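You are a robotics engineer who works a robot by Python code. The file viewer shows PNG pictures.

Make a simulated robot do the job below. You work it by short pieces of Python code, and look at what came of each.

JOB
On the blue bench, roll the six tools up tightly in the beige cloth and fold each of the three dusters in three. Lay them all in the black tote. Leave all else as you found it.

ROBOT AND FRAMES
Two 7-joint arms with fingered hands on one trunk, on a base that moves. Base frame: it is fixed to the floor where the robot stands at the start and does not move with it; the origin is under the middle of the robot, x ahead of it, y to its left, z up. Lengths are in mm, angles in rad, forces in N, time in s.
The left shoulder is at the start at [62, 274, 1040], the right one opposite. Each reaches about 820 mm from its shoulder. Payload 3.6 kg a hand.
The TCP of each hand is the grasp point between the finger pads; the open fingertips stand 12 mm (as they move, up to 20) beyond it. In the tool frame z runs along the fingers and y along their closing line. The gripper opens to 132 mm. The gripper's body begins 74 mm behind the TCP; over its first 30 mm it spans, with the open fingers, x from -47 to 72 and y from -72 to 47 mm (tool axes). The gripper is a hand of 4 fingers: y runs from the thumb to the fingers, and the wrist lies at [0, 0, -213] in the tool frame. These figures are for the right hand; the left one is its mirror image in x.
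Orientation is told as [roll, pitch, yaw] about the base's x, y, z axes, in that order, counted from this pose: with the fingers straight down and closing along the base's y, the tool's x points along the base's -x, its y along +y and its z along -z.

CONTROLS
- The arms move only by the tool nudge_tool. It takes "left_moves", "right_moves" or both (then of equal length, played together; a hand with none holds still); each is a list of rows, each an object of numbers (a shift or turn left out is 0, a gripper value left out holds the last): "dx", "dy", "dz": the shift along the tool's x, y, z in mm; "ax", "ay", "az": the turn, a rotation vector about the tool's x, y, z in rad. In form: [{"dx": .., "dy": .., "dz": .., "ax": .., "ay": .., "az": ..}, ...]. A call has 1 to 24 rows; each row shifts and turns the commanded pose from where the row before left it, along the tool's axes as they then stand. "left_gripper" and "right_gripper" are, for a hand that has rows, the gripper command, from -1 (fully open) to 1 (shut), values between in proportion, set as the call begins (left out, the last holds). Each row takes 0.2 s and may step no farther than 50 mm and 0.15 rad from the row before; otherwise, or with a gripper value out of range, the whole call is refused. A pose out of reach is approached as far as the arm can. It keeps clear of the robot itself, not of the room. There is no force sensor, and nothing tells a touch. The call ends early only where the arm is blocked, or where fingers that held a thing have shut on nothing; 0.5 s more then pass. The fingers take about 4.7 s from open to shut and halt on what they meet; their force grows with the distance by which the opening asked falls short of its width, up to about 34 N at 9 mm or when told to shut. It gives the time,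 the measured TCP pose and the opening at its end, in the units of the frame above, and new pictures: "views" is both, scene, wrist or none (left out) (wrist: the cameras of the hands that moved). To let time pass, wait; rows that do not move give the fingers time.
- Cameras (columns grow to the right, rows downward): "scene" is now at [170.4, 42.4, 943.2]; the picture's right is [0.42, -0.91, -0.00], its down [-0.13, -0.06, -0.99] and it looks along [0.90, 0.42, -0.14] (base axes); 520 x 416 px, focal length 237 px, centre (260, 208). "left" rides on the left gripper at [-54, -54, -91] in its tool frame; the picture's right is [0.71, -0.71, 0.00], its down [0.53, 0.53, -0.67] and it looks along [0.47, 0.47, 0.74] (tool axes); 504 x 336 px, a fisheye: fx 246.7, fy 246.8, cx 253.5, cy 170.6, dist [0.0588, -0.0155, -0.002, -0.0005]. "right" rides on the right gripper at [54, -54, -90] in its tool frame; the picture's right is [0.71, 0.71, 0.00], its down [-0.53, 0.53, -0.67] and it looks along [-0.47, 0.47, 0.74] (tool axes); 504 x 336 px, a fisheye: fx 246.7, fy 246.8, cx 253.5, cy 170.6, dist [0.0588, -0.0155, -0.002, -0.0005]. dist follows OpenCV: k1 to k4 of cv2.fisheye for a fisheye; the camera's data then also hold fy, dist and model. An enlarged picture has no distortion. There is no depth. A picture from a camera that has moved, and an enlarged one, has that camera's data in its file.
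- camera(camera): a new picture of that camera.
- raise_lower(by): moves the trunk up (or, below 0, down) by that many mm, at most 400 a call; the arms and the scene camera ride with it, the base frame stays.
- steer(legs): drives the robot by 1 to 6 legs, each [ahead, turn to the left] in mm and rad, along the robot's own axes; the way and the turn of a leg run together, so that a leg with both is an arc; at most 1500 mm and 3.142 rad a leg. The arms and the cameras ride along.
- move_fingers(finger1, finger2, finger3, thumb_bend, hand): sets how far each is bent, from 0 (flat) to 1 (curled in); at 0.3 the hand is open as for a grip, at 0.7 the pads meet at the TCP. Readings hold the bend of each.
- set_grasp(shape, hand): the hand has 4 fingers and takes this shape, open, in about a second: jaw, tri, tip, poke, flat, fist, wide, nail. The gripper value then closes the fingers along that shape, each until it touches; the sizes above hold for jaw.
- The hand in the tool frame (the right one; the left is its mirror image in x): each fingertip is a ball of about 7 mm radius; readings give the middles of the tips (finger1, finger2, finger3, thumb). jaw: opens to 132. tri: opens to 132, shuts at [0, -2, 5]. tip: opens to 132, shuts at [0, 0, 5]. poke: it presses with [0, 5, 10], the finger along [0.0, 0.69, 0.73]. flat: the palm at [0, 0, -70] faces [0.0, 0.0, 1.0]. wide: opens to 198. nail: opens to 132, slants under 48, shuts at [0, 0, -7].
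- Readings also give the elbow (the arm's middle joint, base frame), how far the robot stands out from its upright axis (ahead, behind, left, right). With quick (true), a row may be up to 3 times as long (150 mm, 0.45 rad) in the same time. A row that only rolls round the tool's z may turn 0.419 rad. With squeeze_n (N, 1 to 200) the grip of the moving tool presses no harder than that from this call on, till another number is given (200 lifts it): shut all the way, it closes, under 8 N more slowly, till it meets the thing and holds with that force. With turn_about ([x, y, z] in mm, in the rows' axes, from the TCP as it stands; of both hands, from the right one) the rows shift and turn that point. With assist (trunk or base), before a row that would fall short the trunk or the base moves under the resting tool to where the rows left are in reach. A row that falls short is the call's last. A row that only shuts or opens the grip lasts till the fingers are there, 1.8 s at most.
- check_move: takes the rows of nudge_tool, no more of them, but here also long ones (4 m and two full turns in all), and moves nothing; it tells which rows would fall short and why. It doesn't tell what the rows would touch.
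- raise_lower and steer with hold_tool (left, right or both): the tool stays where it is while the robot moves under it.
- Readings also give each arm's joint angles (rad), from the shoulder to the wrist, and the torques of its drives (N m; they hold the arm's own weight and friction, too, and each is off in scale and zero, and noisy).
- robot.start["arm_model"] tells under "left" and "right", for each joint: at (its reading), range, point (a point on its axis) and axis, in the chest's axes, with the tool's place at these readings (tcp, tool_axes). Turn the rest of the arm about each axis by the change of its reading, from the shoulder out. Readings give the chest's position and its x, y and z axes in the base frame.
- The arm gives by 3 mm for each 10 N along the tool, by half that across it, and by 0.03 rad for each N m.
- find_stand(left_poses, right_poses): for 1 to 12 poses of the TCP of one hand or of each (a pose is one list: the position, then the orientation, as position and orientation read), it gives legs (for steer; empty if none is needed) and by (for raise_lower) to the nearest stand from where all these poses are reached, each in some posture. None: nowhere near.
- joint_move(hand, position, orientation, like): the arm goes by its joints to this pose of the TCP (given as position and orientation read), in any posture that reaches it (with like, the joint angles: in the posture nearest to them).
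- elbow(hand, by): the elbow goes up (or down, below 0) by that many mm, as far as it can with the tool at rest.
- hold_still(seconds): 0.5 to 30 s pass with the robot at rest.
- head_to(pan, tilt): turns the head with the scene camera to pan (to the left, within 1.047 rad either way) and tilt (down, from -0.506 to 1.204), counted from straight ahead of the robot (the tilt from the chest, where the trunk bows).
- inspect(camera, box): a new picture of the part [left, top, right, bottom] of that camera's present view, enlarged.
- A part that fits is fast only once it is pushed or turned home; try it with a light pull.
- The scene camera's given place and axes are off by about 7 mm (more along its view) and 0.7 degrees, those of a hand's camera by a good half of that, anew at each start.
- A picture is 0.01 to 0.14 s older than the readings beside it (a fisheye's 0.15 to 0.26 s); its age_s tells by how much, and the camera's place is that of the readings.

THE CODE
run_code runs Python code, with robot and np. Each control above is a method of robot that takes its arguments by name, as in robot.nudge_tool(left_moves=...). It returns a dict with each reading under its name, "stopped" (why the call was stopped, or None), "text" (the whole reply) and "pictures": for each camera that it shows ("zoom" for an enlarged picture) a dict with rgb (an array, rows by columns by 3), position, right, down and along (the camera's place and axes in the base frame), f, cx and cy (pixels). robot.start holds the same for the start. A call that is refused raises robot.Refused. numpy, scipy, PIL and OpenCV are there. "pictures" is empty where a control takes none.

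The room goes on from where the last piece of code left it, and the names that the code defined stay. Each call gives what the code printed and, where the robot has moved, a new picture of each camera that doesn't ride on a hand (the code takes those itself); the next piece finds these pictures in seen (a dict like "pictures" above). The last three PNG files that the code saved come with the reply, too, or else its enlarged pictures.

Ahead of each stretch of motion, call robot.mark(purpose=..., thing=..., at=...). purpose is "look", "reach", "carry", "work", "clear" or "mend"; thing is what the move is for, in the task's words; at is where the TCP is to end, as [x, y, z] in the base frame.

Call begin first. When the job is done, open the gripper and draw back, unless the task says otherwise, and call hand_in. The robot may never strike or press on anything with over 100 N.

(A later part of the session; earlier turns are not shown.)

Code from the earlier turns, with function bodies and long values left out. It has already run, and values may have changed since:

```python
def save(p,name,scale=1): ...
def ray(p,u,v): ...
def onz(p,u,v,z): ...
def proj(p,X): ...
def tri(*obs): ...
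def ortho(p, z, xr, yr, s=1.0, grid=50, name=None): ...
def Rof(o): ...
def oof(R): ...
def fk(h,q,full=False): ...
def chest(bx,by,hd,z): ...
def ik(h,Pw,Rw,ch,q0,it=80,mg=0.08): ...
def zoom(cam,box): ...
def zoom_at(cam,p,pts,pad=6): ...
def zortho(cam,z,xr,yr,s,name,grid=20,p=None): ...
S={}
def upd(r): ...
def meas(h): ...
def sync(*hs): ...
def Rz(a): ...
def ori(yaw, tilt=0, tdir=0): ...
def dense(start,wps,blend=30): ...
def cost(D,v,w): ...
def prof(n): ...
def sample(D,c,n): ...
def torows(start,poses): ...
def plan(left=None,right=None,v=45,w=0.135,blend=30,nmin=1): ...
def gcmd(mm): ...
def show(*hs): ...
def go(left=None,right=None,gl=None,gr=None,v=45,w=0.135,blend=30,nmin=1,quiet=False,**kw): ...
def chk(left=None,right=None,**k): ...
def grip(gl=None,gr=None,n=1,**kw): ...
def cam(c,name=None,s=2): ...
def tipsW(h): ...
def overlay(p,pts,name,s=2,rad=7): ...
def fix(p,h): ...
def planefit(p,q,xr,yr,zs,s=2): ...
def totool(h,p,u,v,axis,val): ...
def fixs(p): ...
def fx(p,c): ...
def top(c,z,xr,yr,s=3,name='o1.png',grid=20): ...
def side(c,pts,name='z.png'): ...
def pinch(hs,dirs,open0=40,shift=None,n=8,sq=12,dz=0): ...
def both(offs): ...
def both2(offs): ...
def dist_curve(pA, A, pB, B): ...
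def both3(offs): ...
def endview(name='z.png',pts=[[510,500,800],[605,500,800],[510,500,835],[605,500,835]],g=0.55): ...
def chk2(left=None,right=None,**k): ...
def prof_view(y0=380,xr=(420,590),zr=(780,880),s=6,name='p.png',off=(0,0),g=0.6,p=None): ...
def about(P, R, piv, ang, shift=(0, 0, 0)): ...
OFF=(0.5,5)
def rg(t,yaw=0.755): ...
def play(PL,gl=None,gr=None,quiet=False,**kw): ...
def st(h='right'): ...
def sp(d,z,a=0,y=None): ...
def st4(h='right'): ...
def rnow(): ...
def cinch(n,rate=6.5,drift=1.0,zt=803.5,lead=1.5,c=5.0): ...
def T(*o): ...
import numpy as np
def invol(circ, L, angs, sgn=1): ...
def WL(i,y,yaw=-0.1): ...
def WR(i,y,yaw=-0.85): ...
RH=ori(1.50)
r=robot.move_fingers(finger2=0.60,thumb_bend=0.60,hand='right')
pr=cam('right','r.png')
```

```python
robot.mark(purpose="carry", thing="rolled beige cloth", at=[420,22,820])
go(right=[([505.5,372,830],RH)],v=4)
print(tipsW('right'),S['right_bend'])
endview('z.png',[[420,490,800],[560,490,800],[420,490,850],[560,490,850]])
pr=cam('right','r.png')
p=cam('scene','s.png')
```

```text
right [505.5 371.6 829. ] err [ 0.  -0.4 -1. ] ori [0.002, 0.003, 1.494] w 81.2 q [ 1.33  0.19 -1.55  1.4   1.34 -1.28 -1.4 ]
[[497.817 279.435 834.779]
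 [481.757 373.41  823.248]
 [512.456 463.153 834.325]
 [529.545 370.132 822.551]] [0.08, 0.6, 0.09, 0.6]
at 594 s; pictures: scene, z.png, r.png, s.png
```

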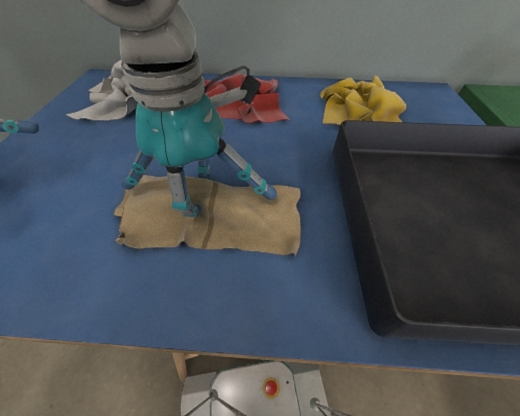

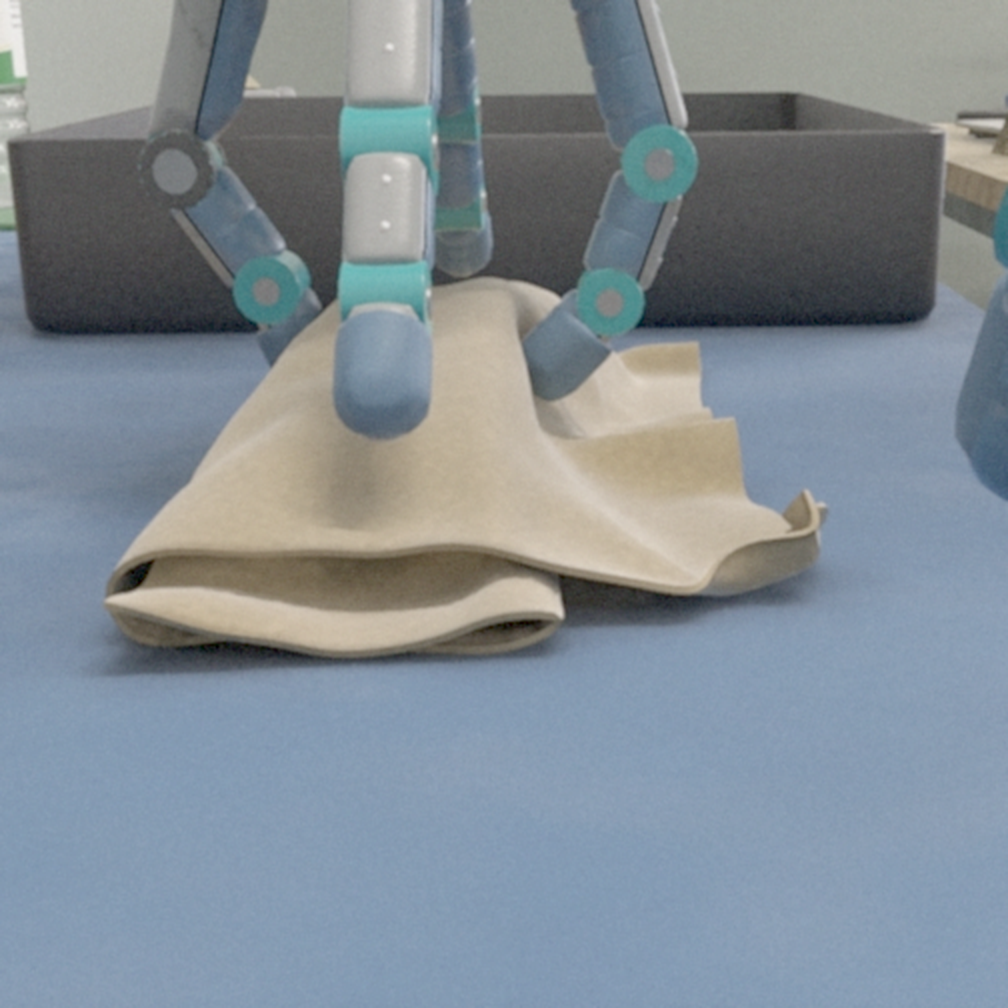

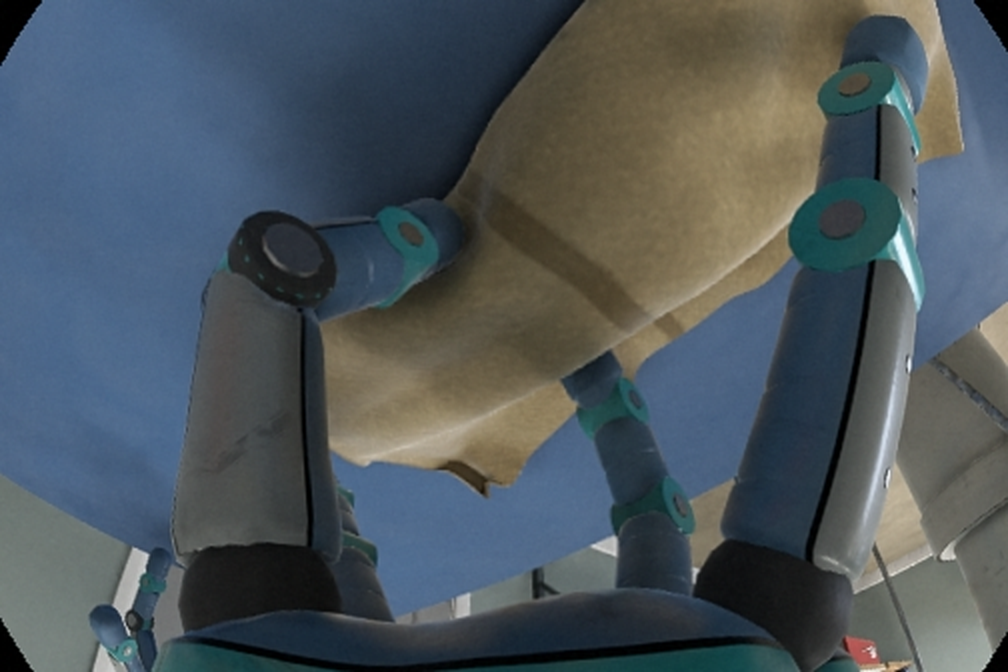

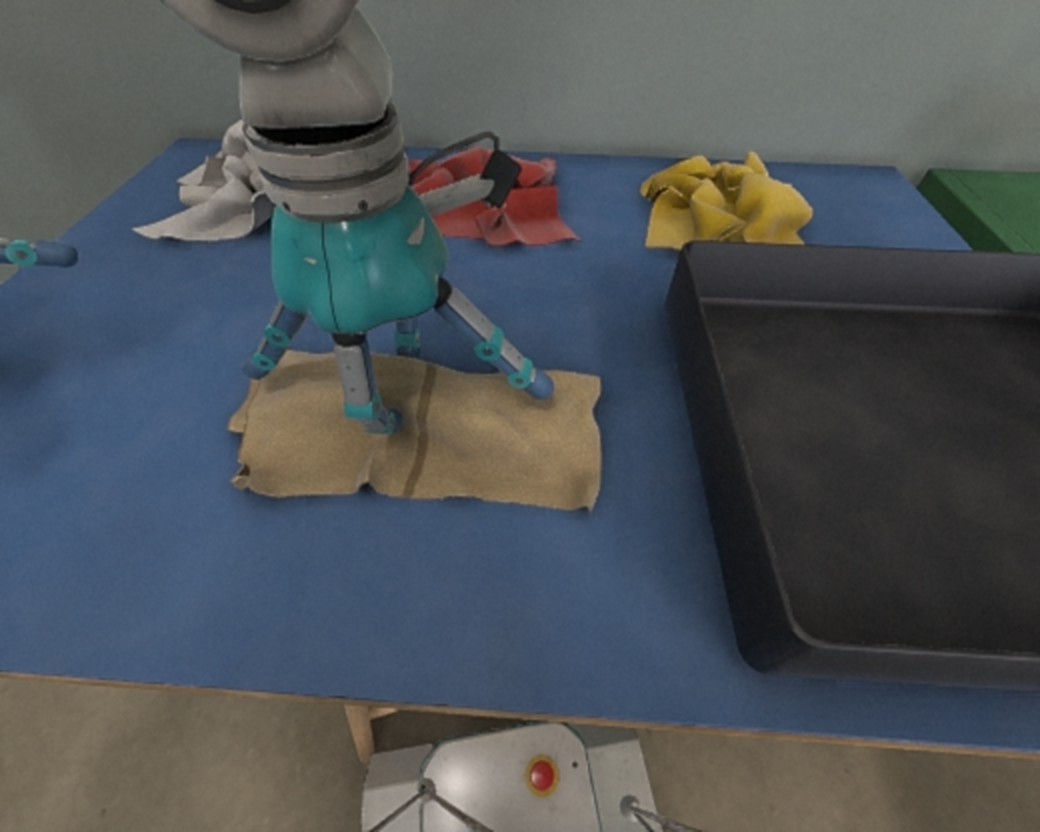

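```python
robot.mark(purpose="mend", thing="rolled beige cloth", at=[505,372,825])
go(right=[([505.5,372,825],RH)],v=5,squeeze_n=28)
upd(robot.move_fingers(finger2=0.74,thumb_bend=0.74,hand='right'))
print(tipsW('right'),S['right_bend'])
upd(robot.hold_still(seconds=1.0))
print(tipsW('right'),S['right_bend'])
endview('z.png',[[420,490,800],[560,490,800],[420,490,850],[560,490,850]])
pr=cam('right','r.png')
p=cam('scene','s.png')
```

```text
right [506.  371.1 824.5] err [ 0.5 -0.9 -0.5] ori [0.002, 0.003, 1.494] w 87.2 q [ 1.34  0.19 -1.57  1.4   1.34 -1.26 -1.4 ]
[[497.831 273.968 835.894]
 [489.485 372.363 818.062]
 [512.557 470.422 838.001]
 [512.25  370.917 820.27 ]] [0.0, 0.64, 0.0, 0.7]
[[497.713 273.686 836.995]
 [490.575 372.187 818.358]
 [512.657 470.422 838.101]
 [512.35  370.917 820.37 ]] [0.0, 0.65, 0.0, 0.7]
at 602 s; pictures: scene, z.png, r.png, s.png
```

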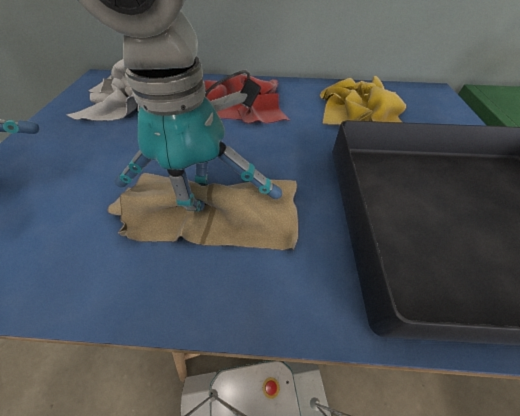

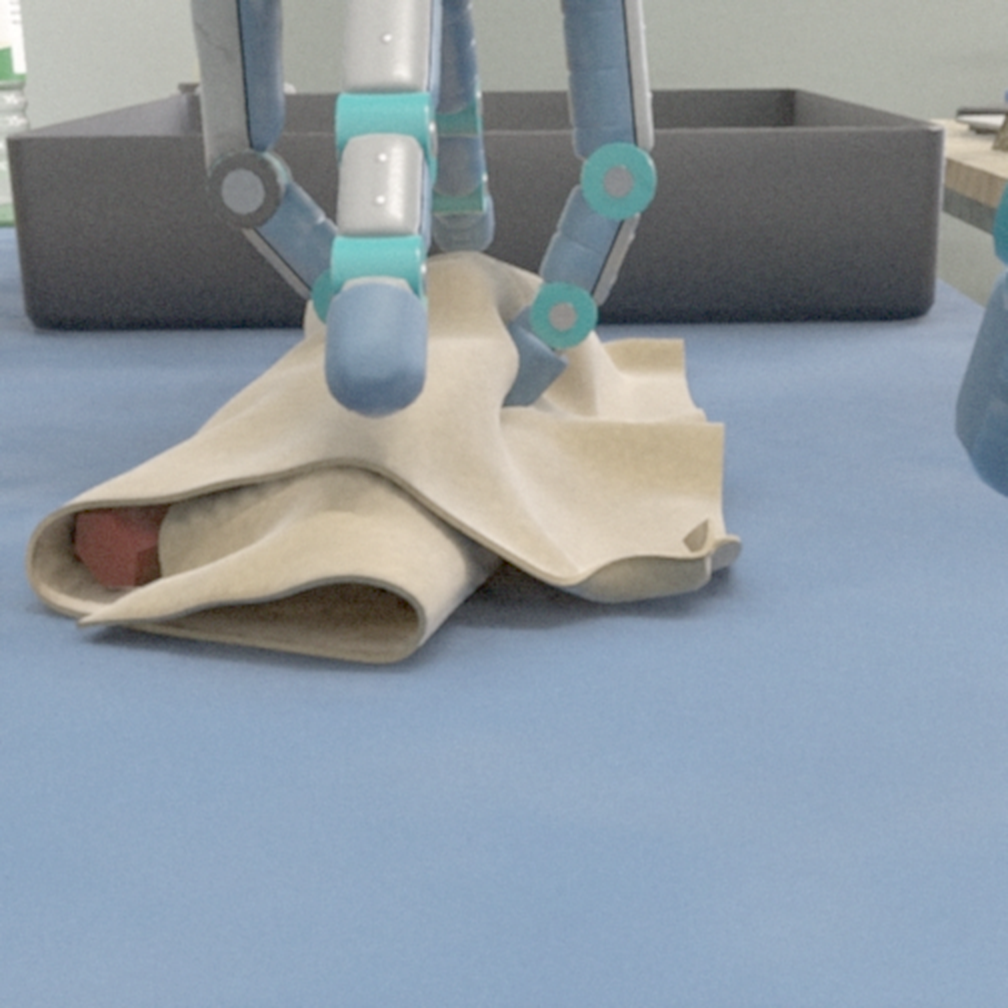

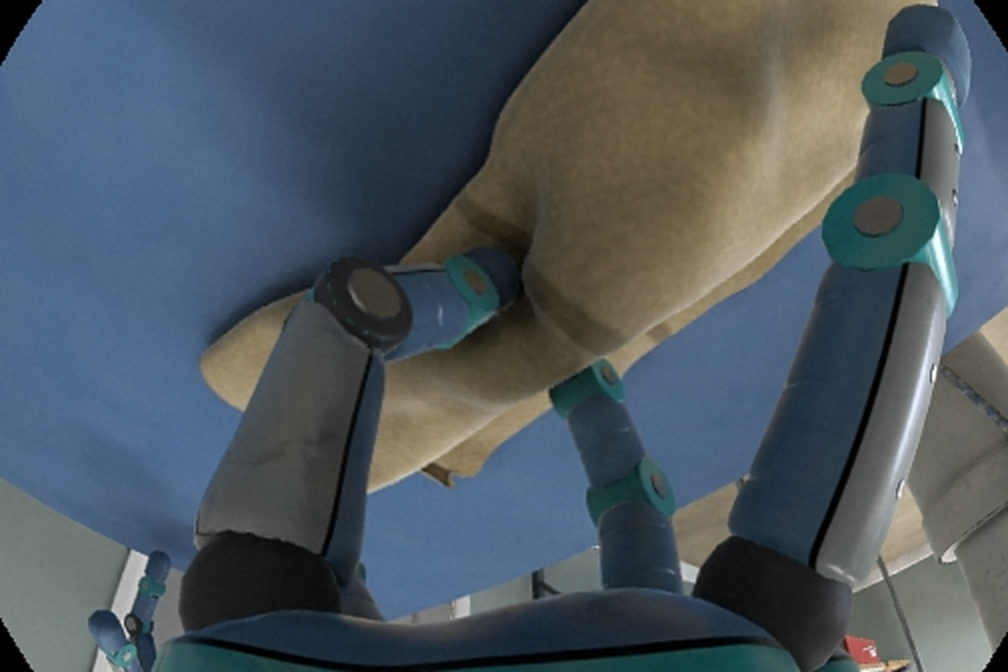

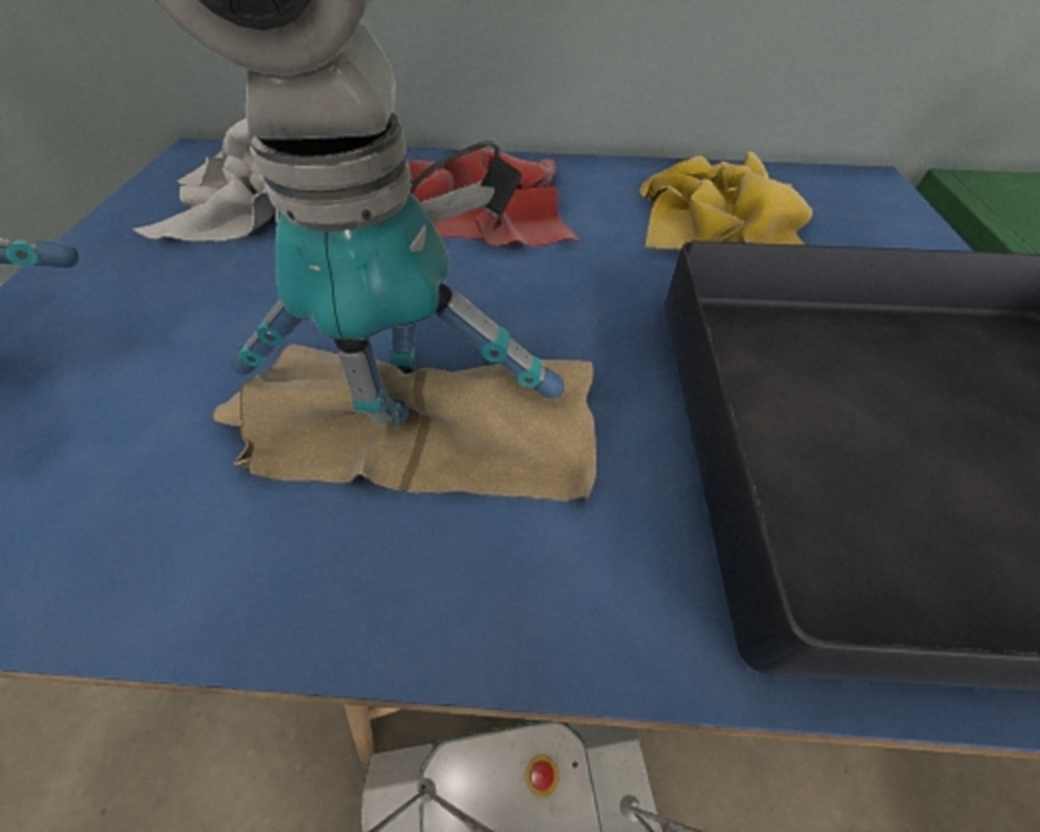

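```python
go(right=[([505.5,372,858],RH)],v=5)
print(tipsW('right'),S['right_bend'])
endview('z.png',[[420,490,800],[560,490,800],[420,490,870],[560,490,870]])
pr=cam('right','r.png')
p=cam('scene','s.png')
```

```text
right [505.6 370.9 857.3] err [ 0.1 -1.1 -0.7] ori [0.002, 0.003, 1.494] w 85.0 q [ 1.38  0.22 -1.53  1.46  1.38 -1.31 -1.38]
[[498.146 272.417 869.196]
 [496.977 372.353 853.015]
 [513.332 469.737 870.002]
 [511.371 370.44  852.088]] [0.0, 0.69, 0.0, 0.7]
at 604 s; pictures: scene, z.png, r.png, s.png
```

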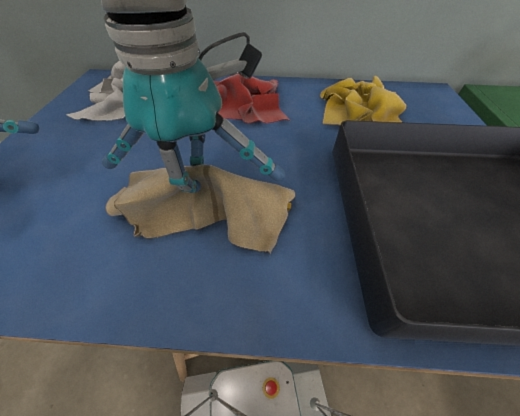

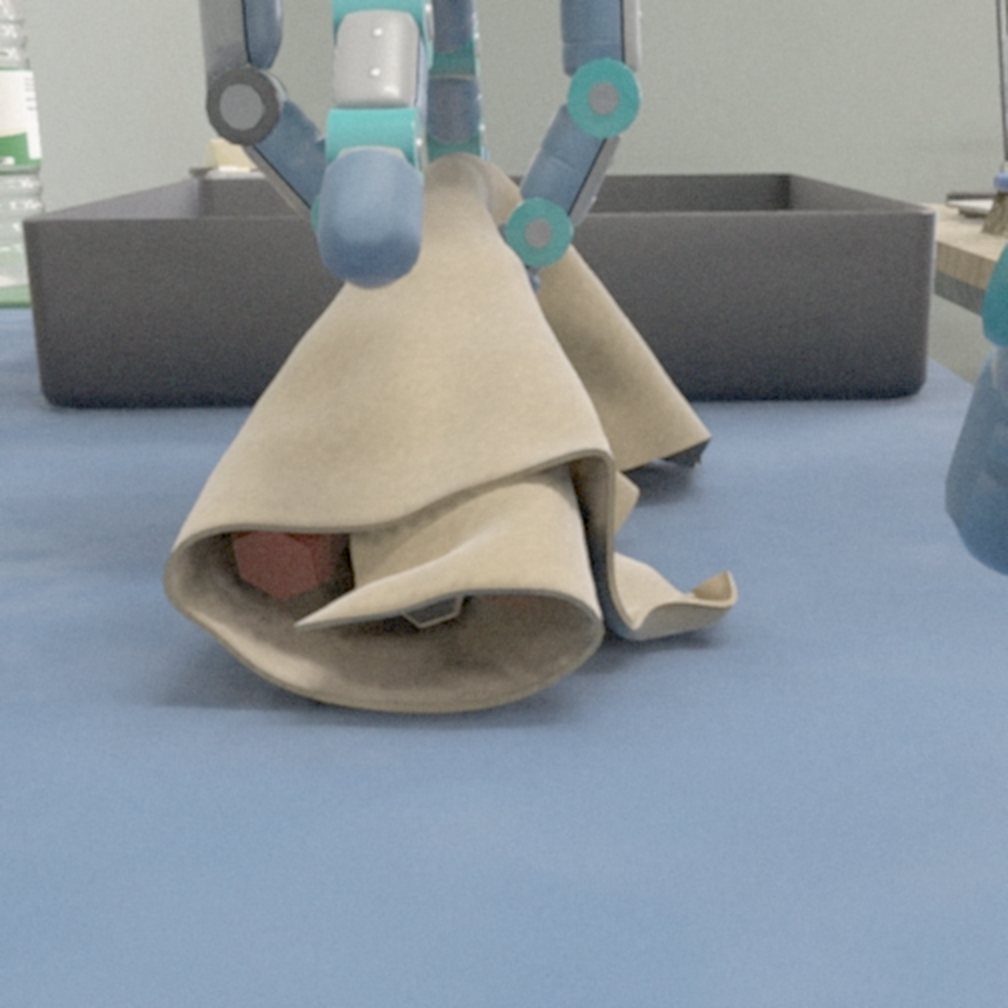

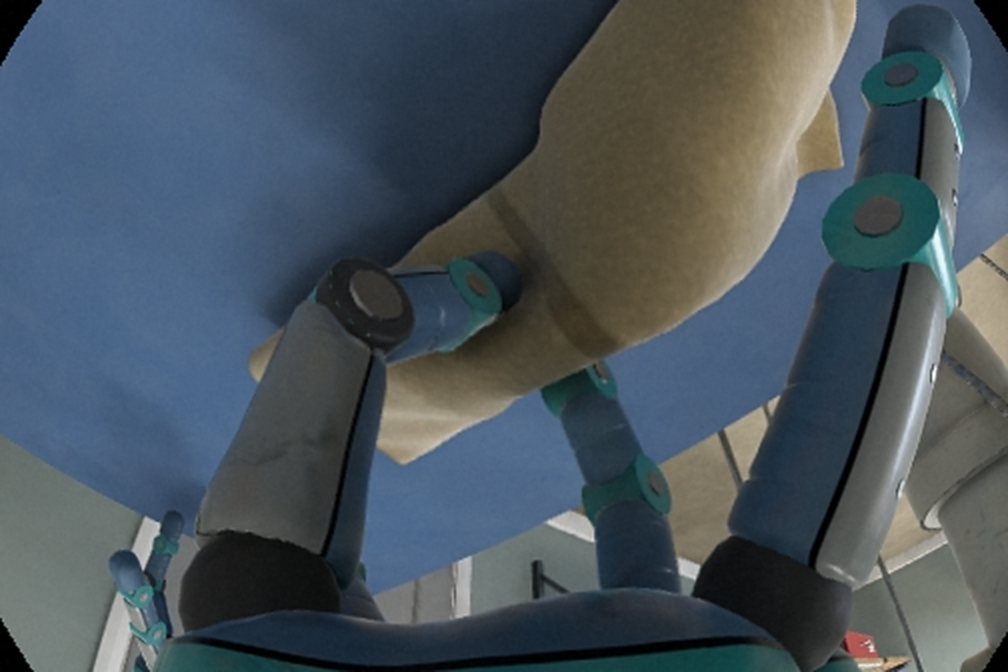

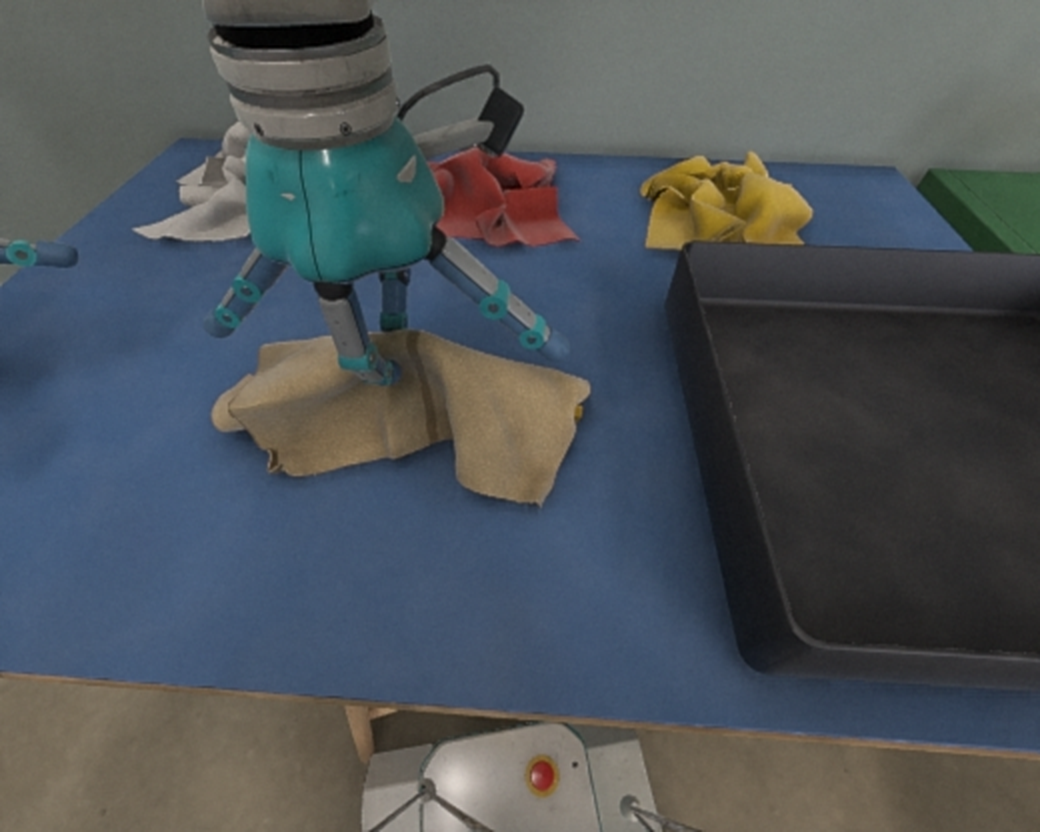

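```python
go(right=[([505.5,372,832],RH)],v=8)
robot.mark(purpose="clear", thing="rolled beige cloth", at=[505,372,880])
grip(gr=52,n=5)
go(right=[([505,372,862],RH),([500,330,890],ori(0.6)),([495,290,890],ori(-0.3))],v=25,w=0.15)
endview('z.png',[[420,490,800],[580,490,800],[420,490,850],[580,490,850]])
pr=cam('right','r.png')
top('scene',810,(400,600),(220,520),3.5,'o1.png',10)
```

```text
right [505.8 371.2 831.2] err [ 0.3 -0.8 -0.8] ori [0.002, 0.003, 1.494] w 85.0 q [ 1.34  0.2  -1.56  1.41  1.34 -1.28 -1.4 ]
right [505.8 371.3 831.3] err [ 0.3 -0.7 -0.7] ori [0.002, 0.003, 1.494] w 52.4 q [ 1.34  0.2  -1.56  1.41  1.35 -1.28 -1.4 ]
right [495.2 289.2 889.6] err [ 0.2 -0.8 -0.4] ori [0.0, -0.003, -0.304] w 52.4 q [ 1.27  0.49 -1.4   1.84  1.29 -1.46  0.49]
at 611 s; pictures: scene, z.png, r.png, o1.png
```

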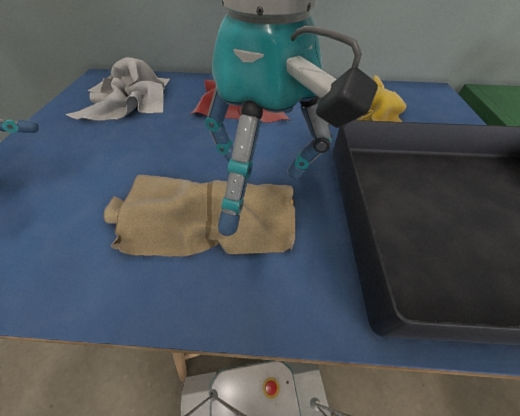

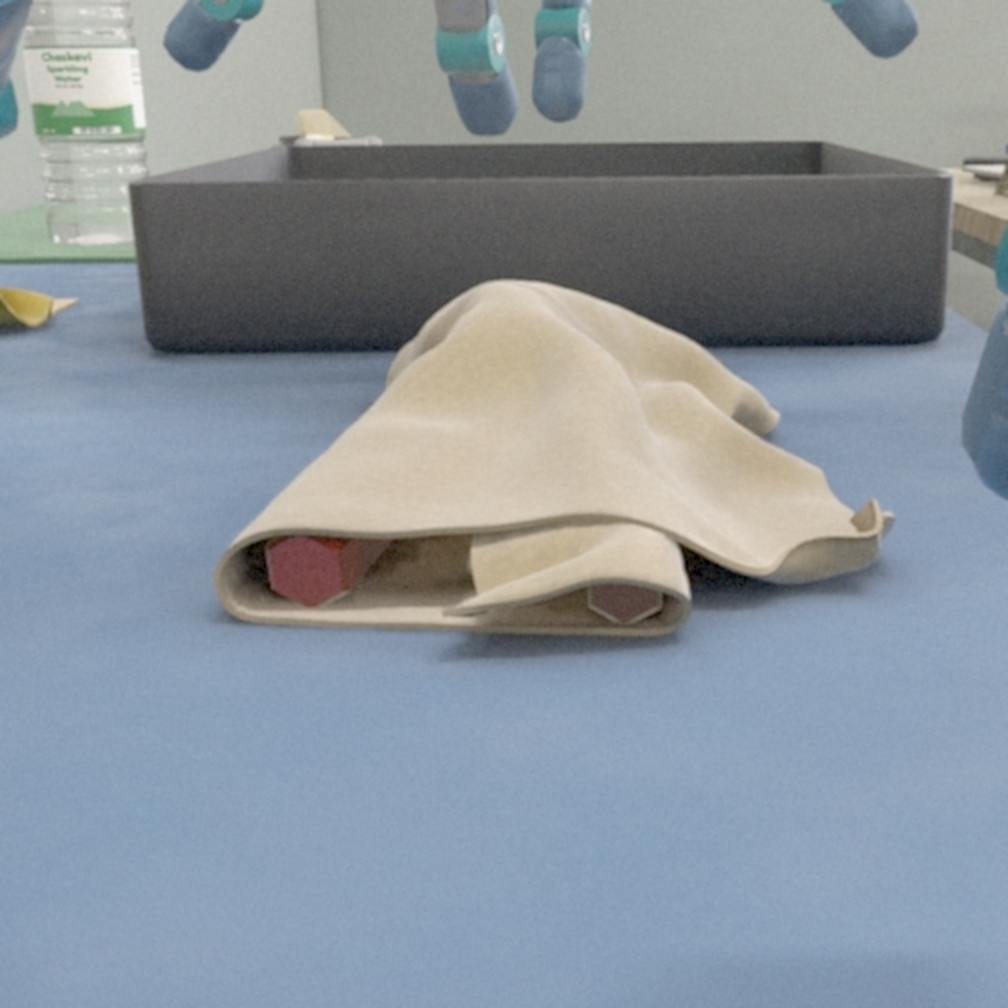

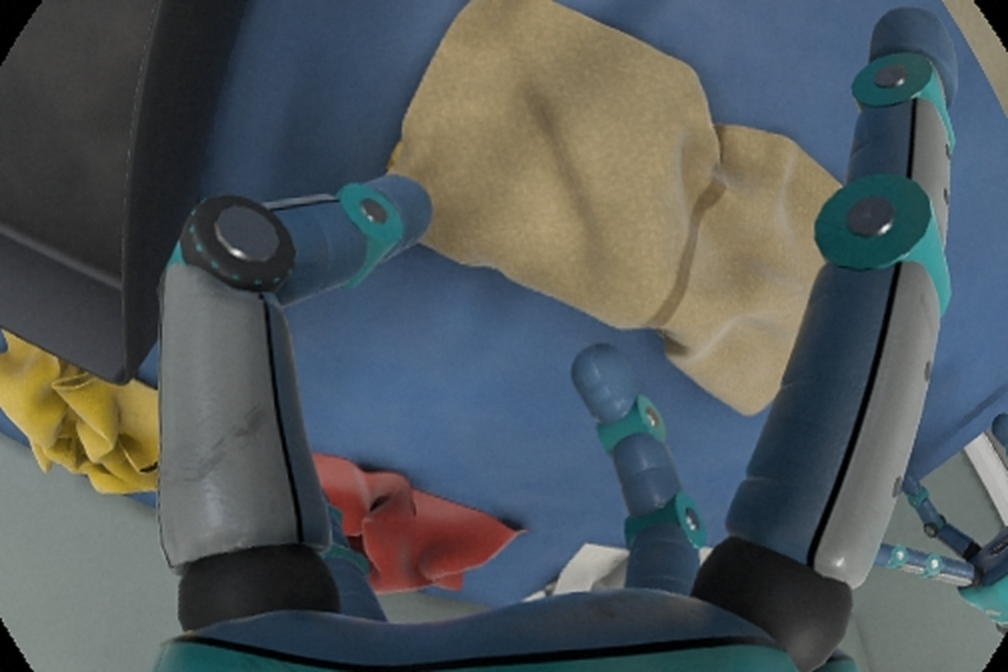

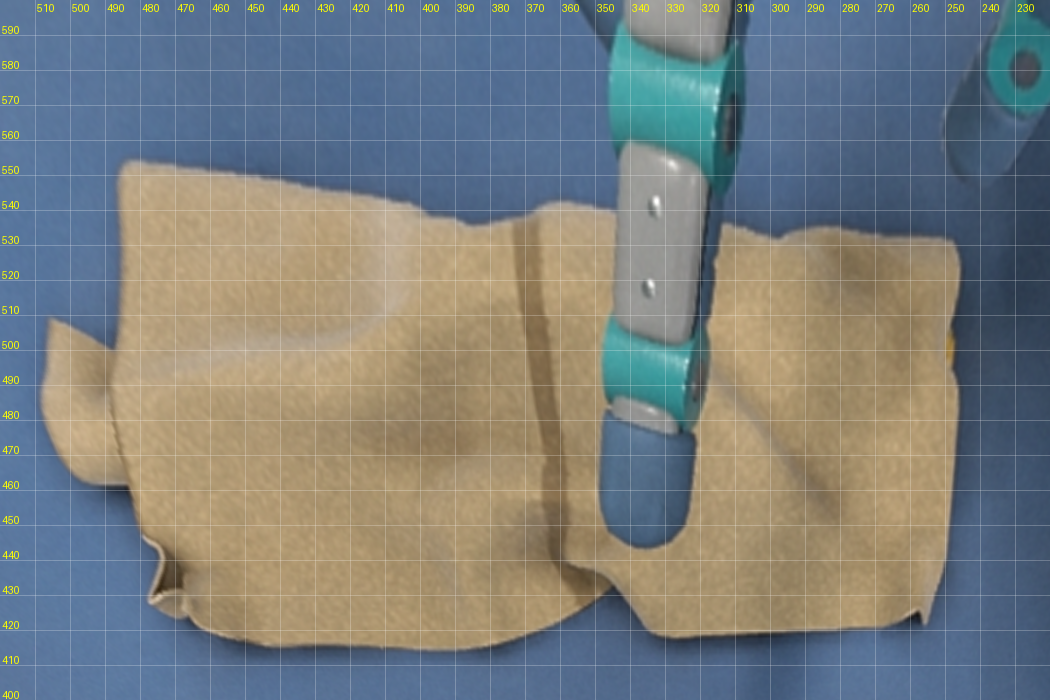

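```python
robot.mark(purpose="mend", thing="beige cloth", at=[440,262,810])
RLt=ori(0.35); RRt=ori(-0.4)
Lw=[([490,630,875],ori(1.6,0.3,-1.62)),([460,540,880],ori(0.7)),([442,468,850],RLt)]
Rw=[([480,280,885],ori(-0.35)),([455,268,872],RRt),([443,263,845],RRt)]
go(left=Lw,right=Rw,gl=26,gr=24,v=18,w=0.15)
pl=cam('left'); pr=cam('right'); p=cam('scene')
ortho(fix(pr,'right'),801,(400,520),(220,330),6,10,'o2.png')
ortho(fix(pl,'left'),806,(400,520),(420,530),6,10,'o1.png');
```

```text
left [441.5 467.9 849.5] err [-0.5 -0.1 -0.5] ori [0.002, 0.004, 0.351] w 24.8 q [ 1.15  0.74 -1.48  2.04 -1.96  1.36  0.19]
right [443.2 262.7 843.6] err [ 0.2 -0.3 -1.4] ori [-0.002, -0.002, -0.4] w 23.6 q [ 1.15  0.51 -1.48  1.99  1.13 -1.44  0.72]
at 615 s; pictures: scene, o2.png, o1.png
```

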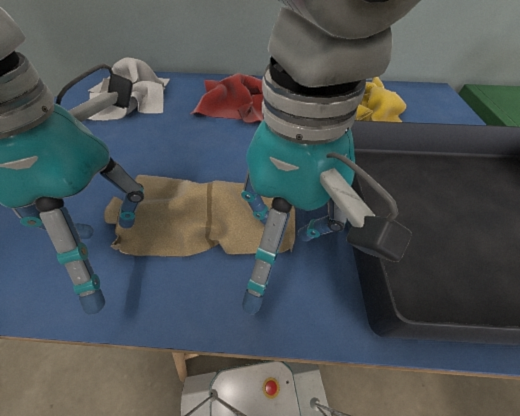

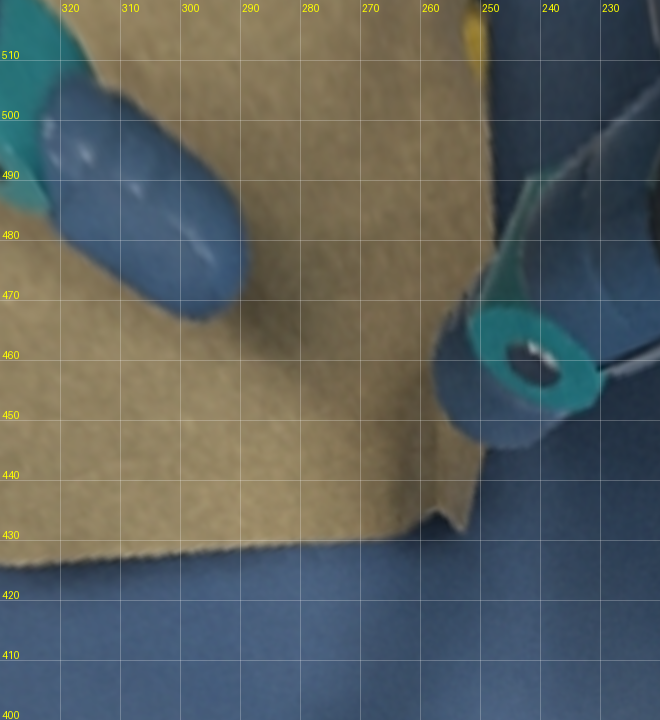

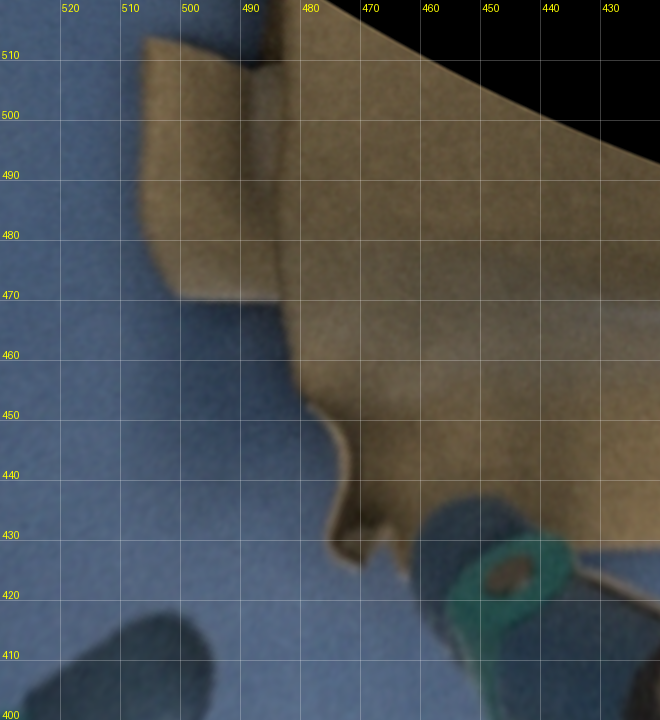

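```python
show()
p=cam('scene','sc.png')
top('scene',805,(380,760),(200,560),2.5,'top.png',True) if False else None
```

```text
left [441.5 467.9 849.5] err [-0.5 -0.1 -0.5] ori [0.002, 0.004, 0.351] w 24.8 q [ 1.15  0.74 -1.48  2.04 -1.96  1.36  0.19]
right [443.2 262.7 843.6] err [ 0.2 -0.3 -1.4] ori [-0.002, -0.002, -0.4] w 23.6 q [ 1.15  0.51 -1.48  1.99  1.13 -1.44  0.72]
at 615 s; pictures: sc.png
```

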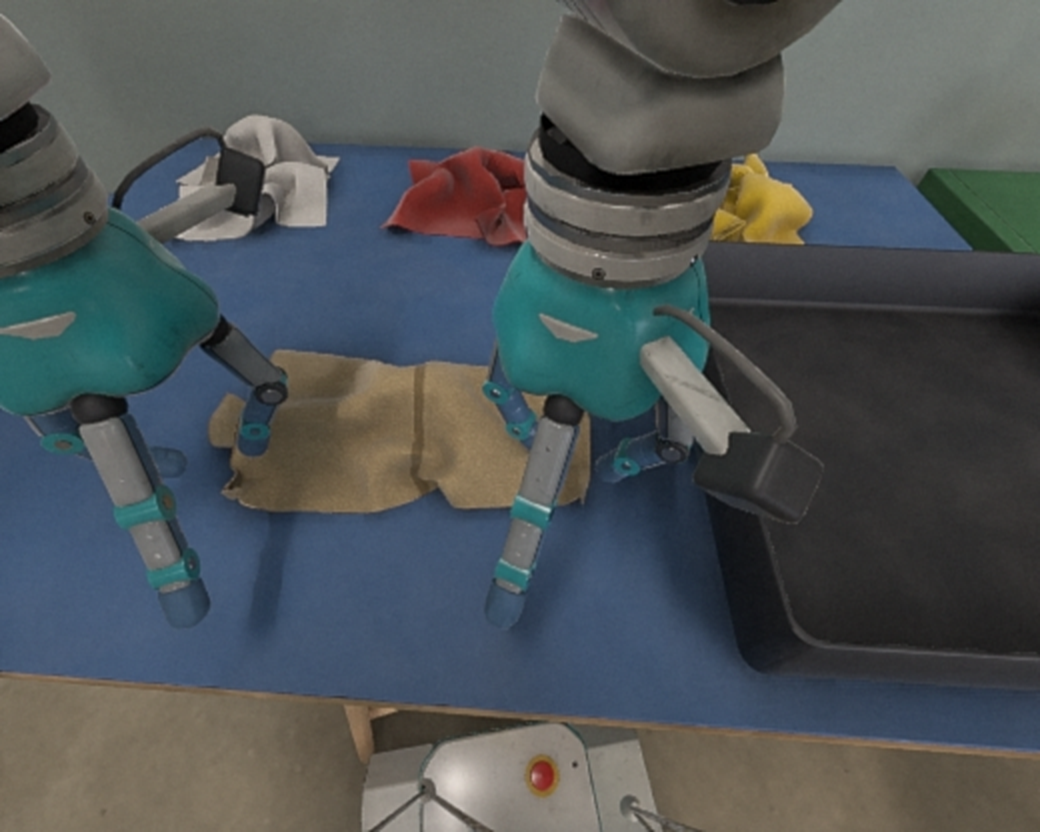

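```python
pl=cam('left','l.png'); pr=cam('right','r.png')
a=ortho(fix(pl,'left'),803,(400,600),(380,540),4,20)
b=ortho(fix(pr,'right'),799,(400,600),(200,360),4,20)
print(type(a), getattr(a,'shape',None), getattr(a,'size',None))
from PIL import Image
A=np.array(a);B=np.array(b)
Image.fromarray(np.hstack([A,B])).save('o.png')
print(tipsW('left'),tipsW('right'))
```

```text
<class 'PIL.Image.Image'> None (640, 800)
[[532.011 500.597 857.914]
 [435.131 485.813 844.137]
 [356.452 436.43  853.962]
 [448.505 449.285 843.759]] [[357.913 299.317 850.313]
 [450.746 280.778 838.461]
 [527.431 226.992 849.983]
 [435.415 245.023 837.138]]
at 615 s; pictures: l.png, r.png, o.png
```

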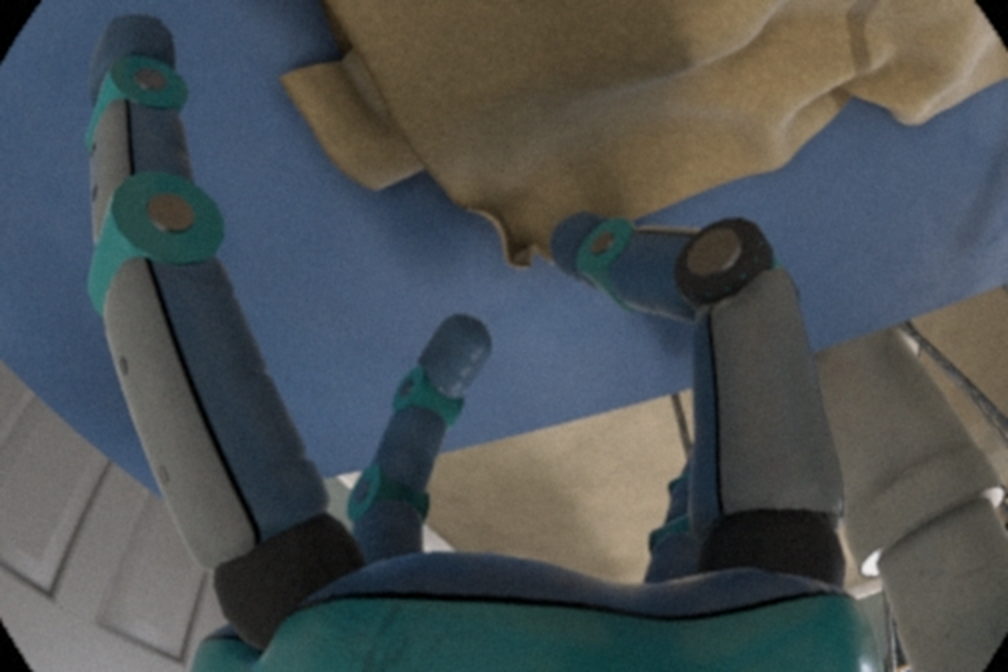

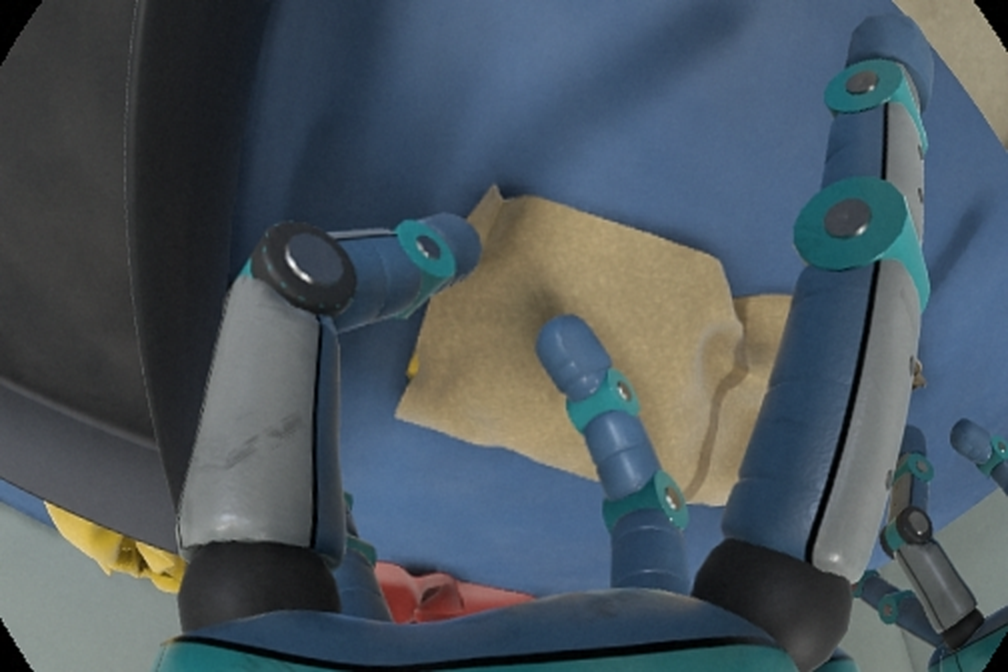

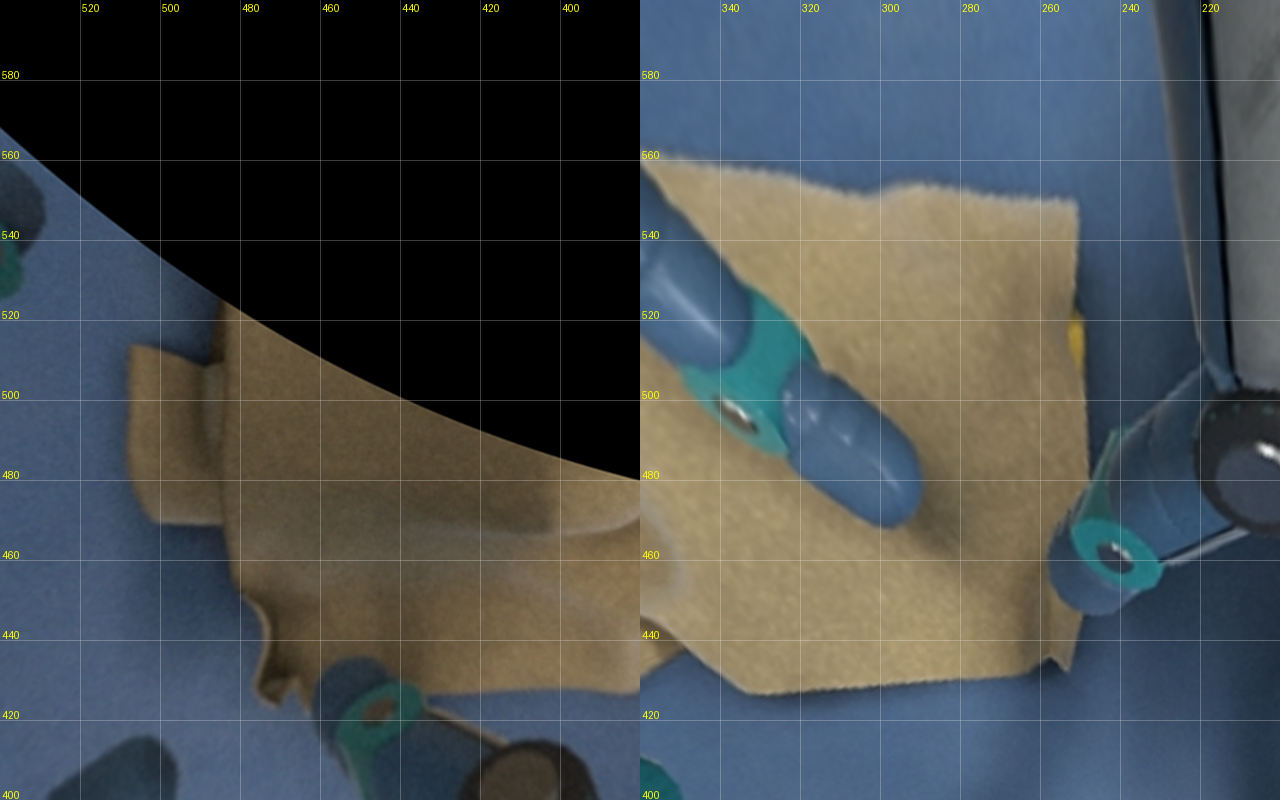

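```python
robot.mark(purpose='mend',thing='beige cloth',at=[441,465,814])
go(left=[np.array([441,465,814.])],right=[np.array([443,260,809.])],v=25)
grip(gl=0,gr=0,n=6,squeeze_n=12)
show(); print(S['left_bend'],S['right_bend'])
go(left=[np.array([445,466,835.])],right=[np.array([446,258,831.])],v=20)
show(); print(S['left_bend'],S['right_bend'])
pl=cam('left','l.png'); pr=cam('right','r.png')
```

```text
left [441.6 464.1 814.6] err [ 0.6 -0.9  0.6] ori [0.002, 0.004, 0.351] w 25.2 q [ 1.1   0.69 -1.52  1.97 -2.03  1.31  0.18]
right [443.1 260.2 809.5] err [0.1 0.2 0.5] ori [0.002, -0.003, -0.398] w 24.0 q [ 1.1   0.49 -1.53  1.93  1.06 -1.38  0.69]
left [441.1 464.8 817.3] err [ 0.1 -0.2  3.3] ori [0.003, 0.002, 0.352] w 0.0 q [ 1.1   0.7  -1.52  1.97 -2.03  1.32  0.18]
right [442.3 260.2 810.6] err [-0.7  0.2  1.6] ori [0.002, -0.003, -0.396] w 0.0 q [ 1.1   0.49 -1.53  1.93  1.06 -1.38  0.69]
left [441.1 464.8 817.3] err [ 0.1 -0.2  3.3] ori [0.003, 0.002, 0.352] w 0.0 q [ 1.1   0.7  -1.52  1.97 -2.03  1.32  0.18]
right [442.3 260.2 810.6] err [-0.7  0.2  1.6] ori [0.002, -0.003, -0.396] w 0.0 q [ 1.1   0.49 -1.53  1.93  1.06 -1.38  0.69]
[0.23, 0.68, 0.19, 0.7] [0.28, 0.69, 0.19, 0.7]
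left [444.7 466.2 834.9] err [-0.3  0.2 -0.1] ori [0.002, 0.004, 0.352] w 0.0 q [ 1.13  0.72 -1.49  2.   -1.99  1.34  0.18]
right [445.5 258.1 830.5] err [-0.5  0.1 -0.5] ori [0.0, -0.002, -0.398] w 0.0 q [ 1.13  0.52 -1.5   1.97  1.1  -1.42  0.7 ]
left [444.7 466.2 834.9] err [-0.3  0.2 -0.1] ori [0.002, 0.004, 0.352] w 0.0 q [ 1.13  0.72 -1.49  2.   -1.99  1.34  0.18]
right [445.5 258.1 830.5] err [-0.5  0.1 -0.5] ori [0.0, -0.002, -0.398] w 0.0 q [ 1.13  0.52 -1.5   1.97  1.1  -1.42  0.7 ]
[0.28, 0.68, 0.19, 0.7] [0.28, 0.69, 0.19, 0.7]
at 620 s; pictures: scene, l.png, r.png
```

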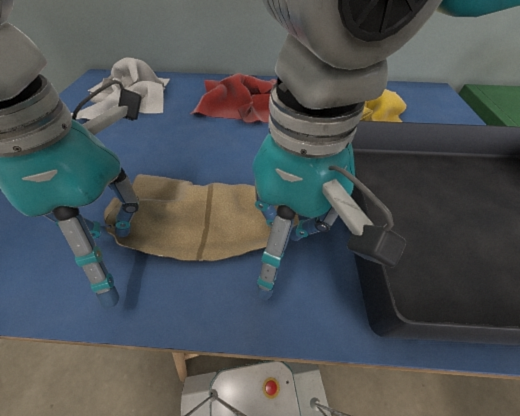

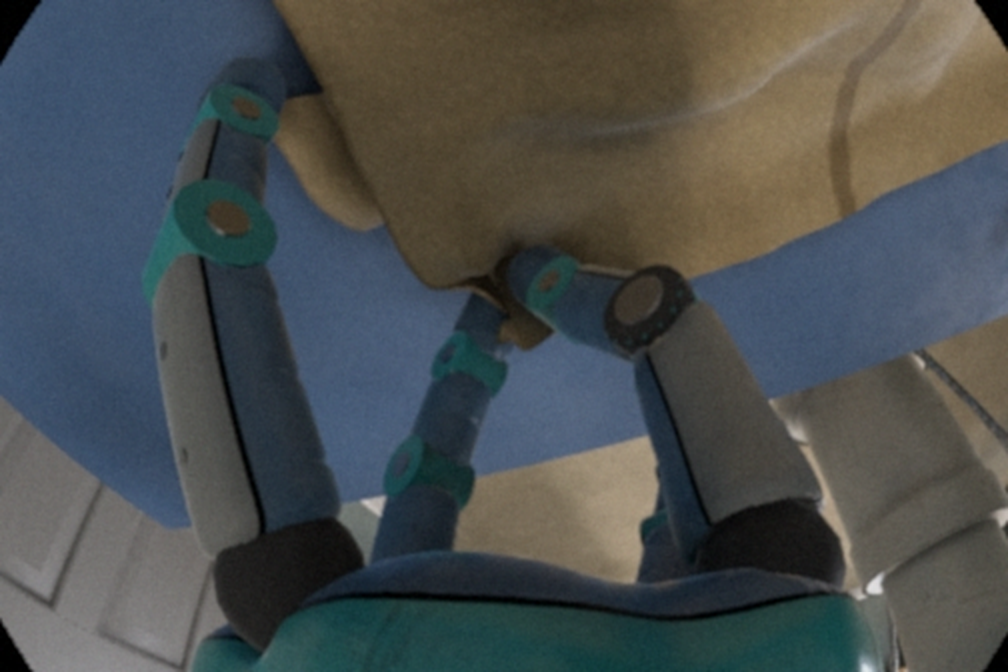

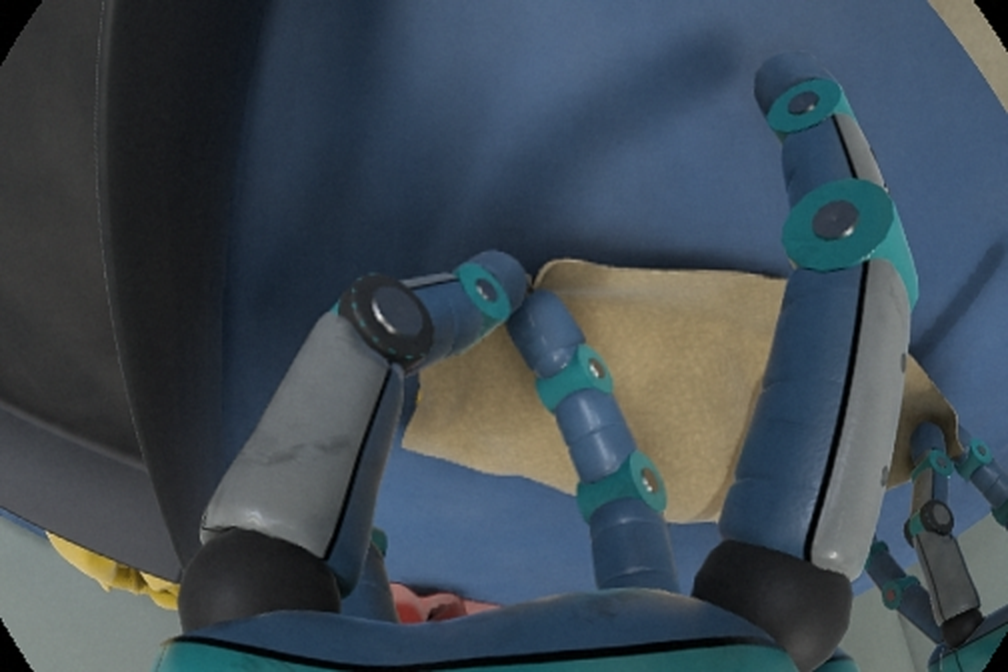

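```python
V=lambda *a: np.array(a,float)
Lp=[(V(470,470,878),ori(0.45)),(V(530,474,912),ori(0.7)),(V(595,478,900),ori(0.95)),(V(638,480,852),ori(1.15))]
Rp=[(V(470,256,874),ori(-0.5)),(V(528,255,908),ori(-0.7)),(V(592,255,896),ori(-0.95)),(V(634,255,848),ori(-1.15))]
print(chk2(Lp,Rp))
```

```text
every row is in reach
at 620 s; pictures: scene
```

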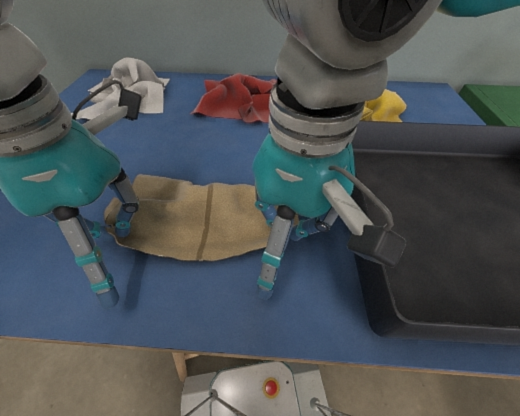

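```python
robot.mark(purpose='mend',thing='beige cloth',at=[638,480,852])
go(left=Lp,right=Rp,v=25)
show(); print(S['left_bend'],S['right_bend'])
p=cam('scene','sc.png'); pl=cam('left','l.png'); pr=cam('right','r.png')
```

```text
left [638.  479.9 851.1] err [ 0.  -0.1 -0.9] ori [0.0, 0.002, 1.148] w 0.0 q [ 1.25  0.45 -1.35  1.12 -1.76  1.34  0.34]
right [633.7 254.5 847. ] err [-0.3 -0.5 -1. ] ori [0.002, 0.002, -1.156] w 0.0 q [ 1.19  0.48 -1.31  1.32  1.29 -1.38  0.81]
left [638.  479.9 851.1] err [ 0.  -0.1 -0.9] ori [0.0, 0.002, 1.148] w 0.0 q [ 1.25  0.45 -1.35  1.12 -1.76  1.34  0.34]
right [633.7 254.5 847. ] err [-0.3 -0.5 -1. ] ori [0.002, 0.002, -1.156] w 0.0 q [ 1.19  0.48 -1.31  1.32  1.29 -1.38  0.81]
[0.28, 0.68, 0.19, 0.7] [0.28, 0.69, 0.19, 0.7]
at 623 s; pictures: scene, sc.png, l.png, r.png
```

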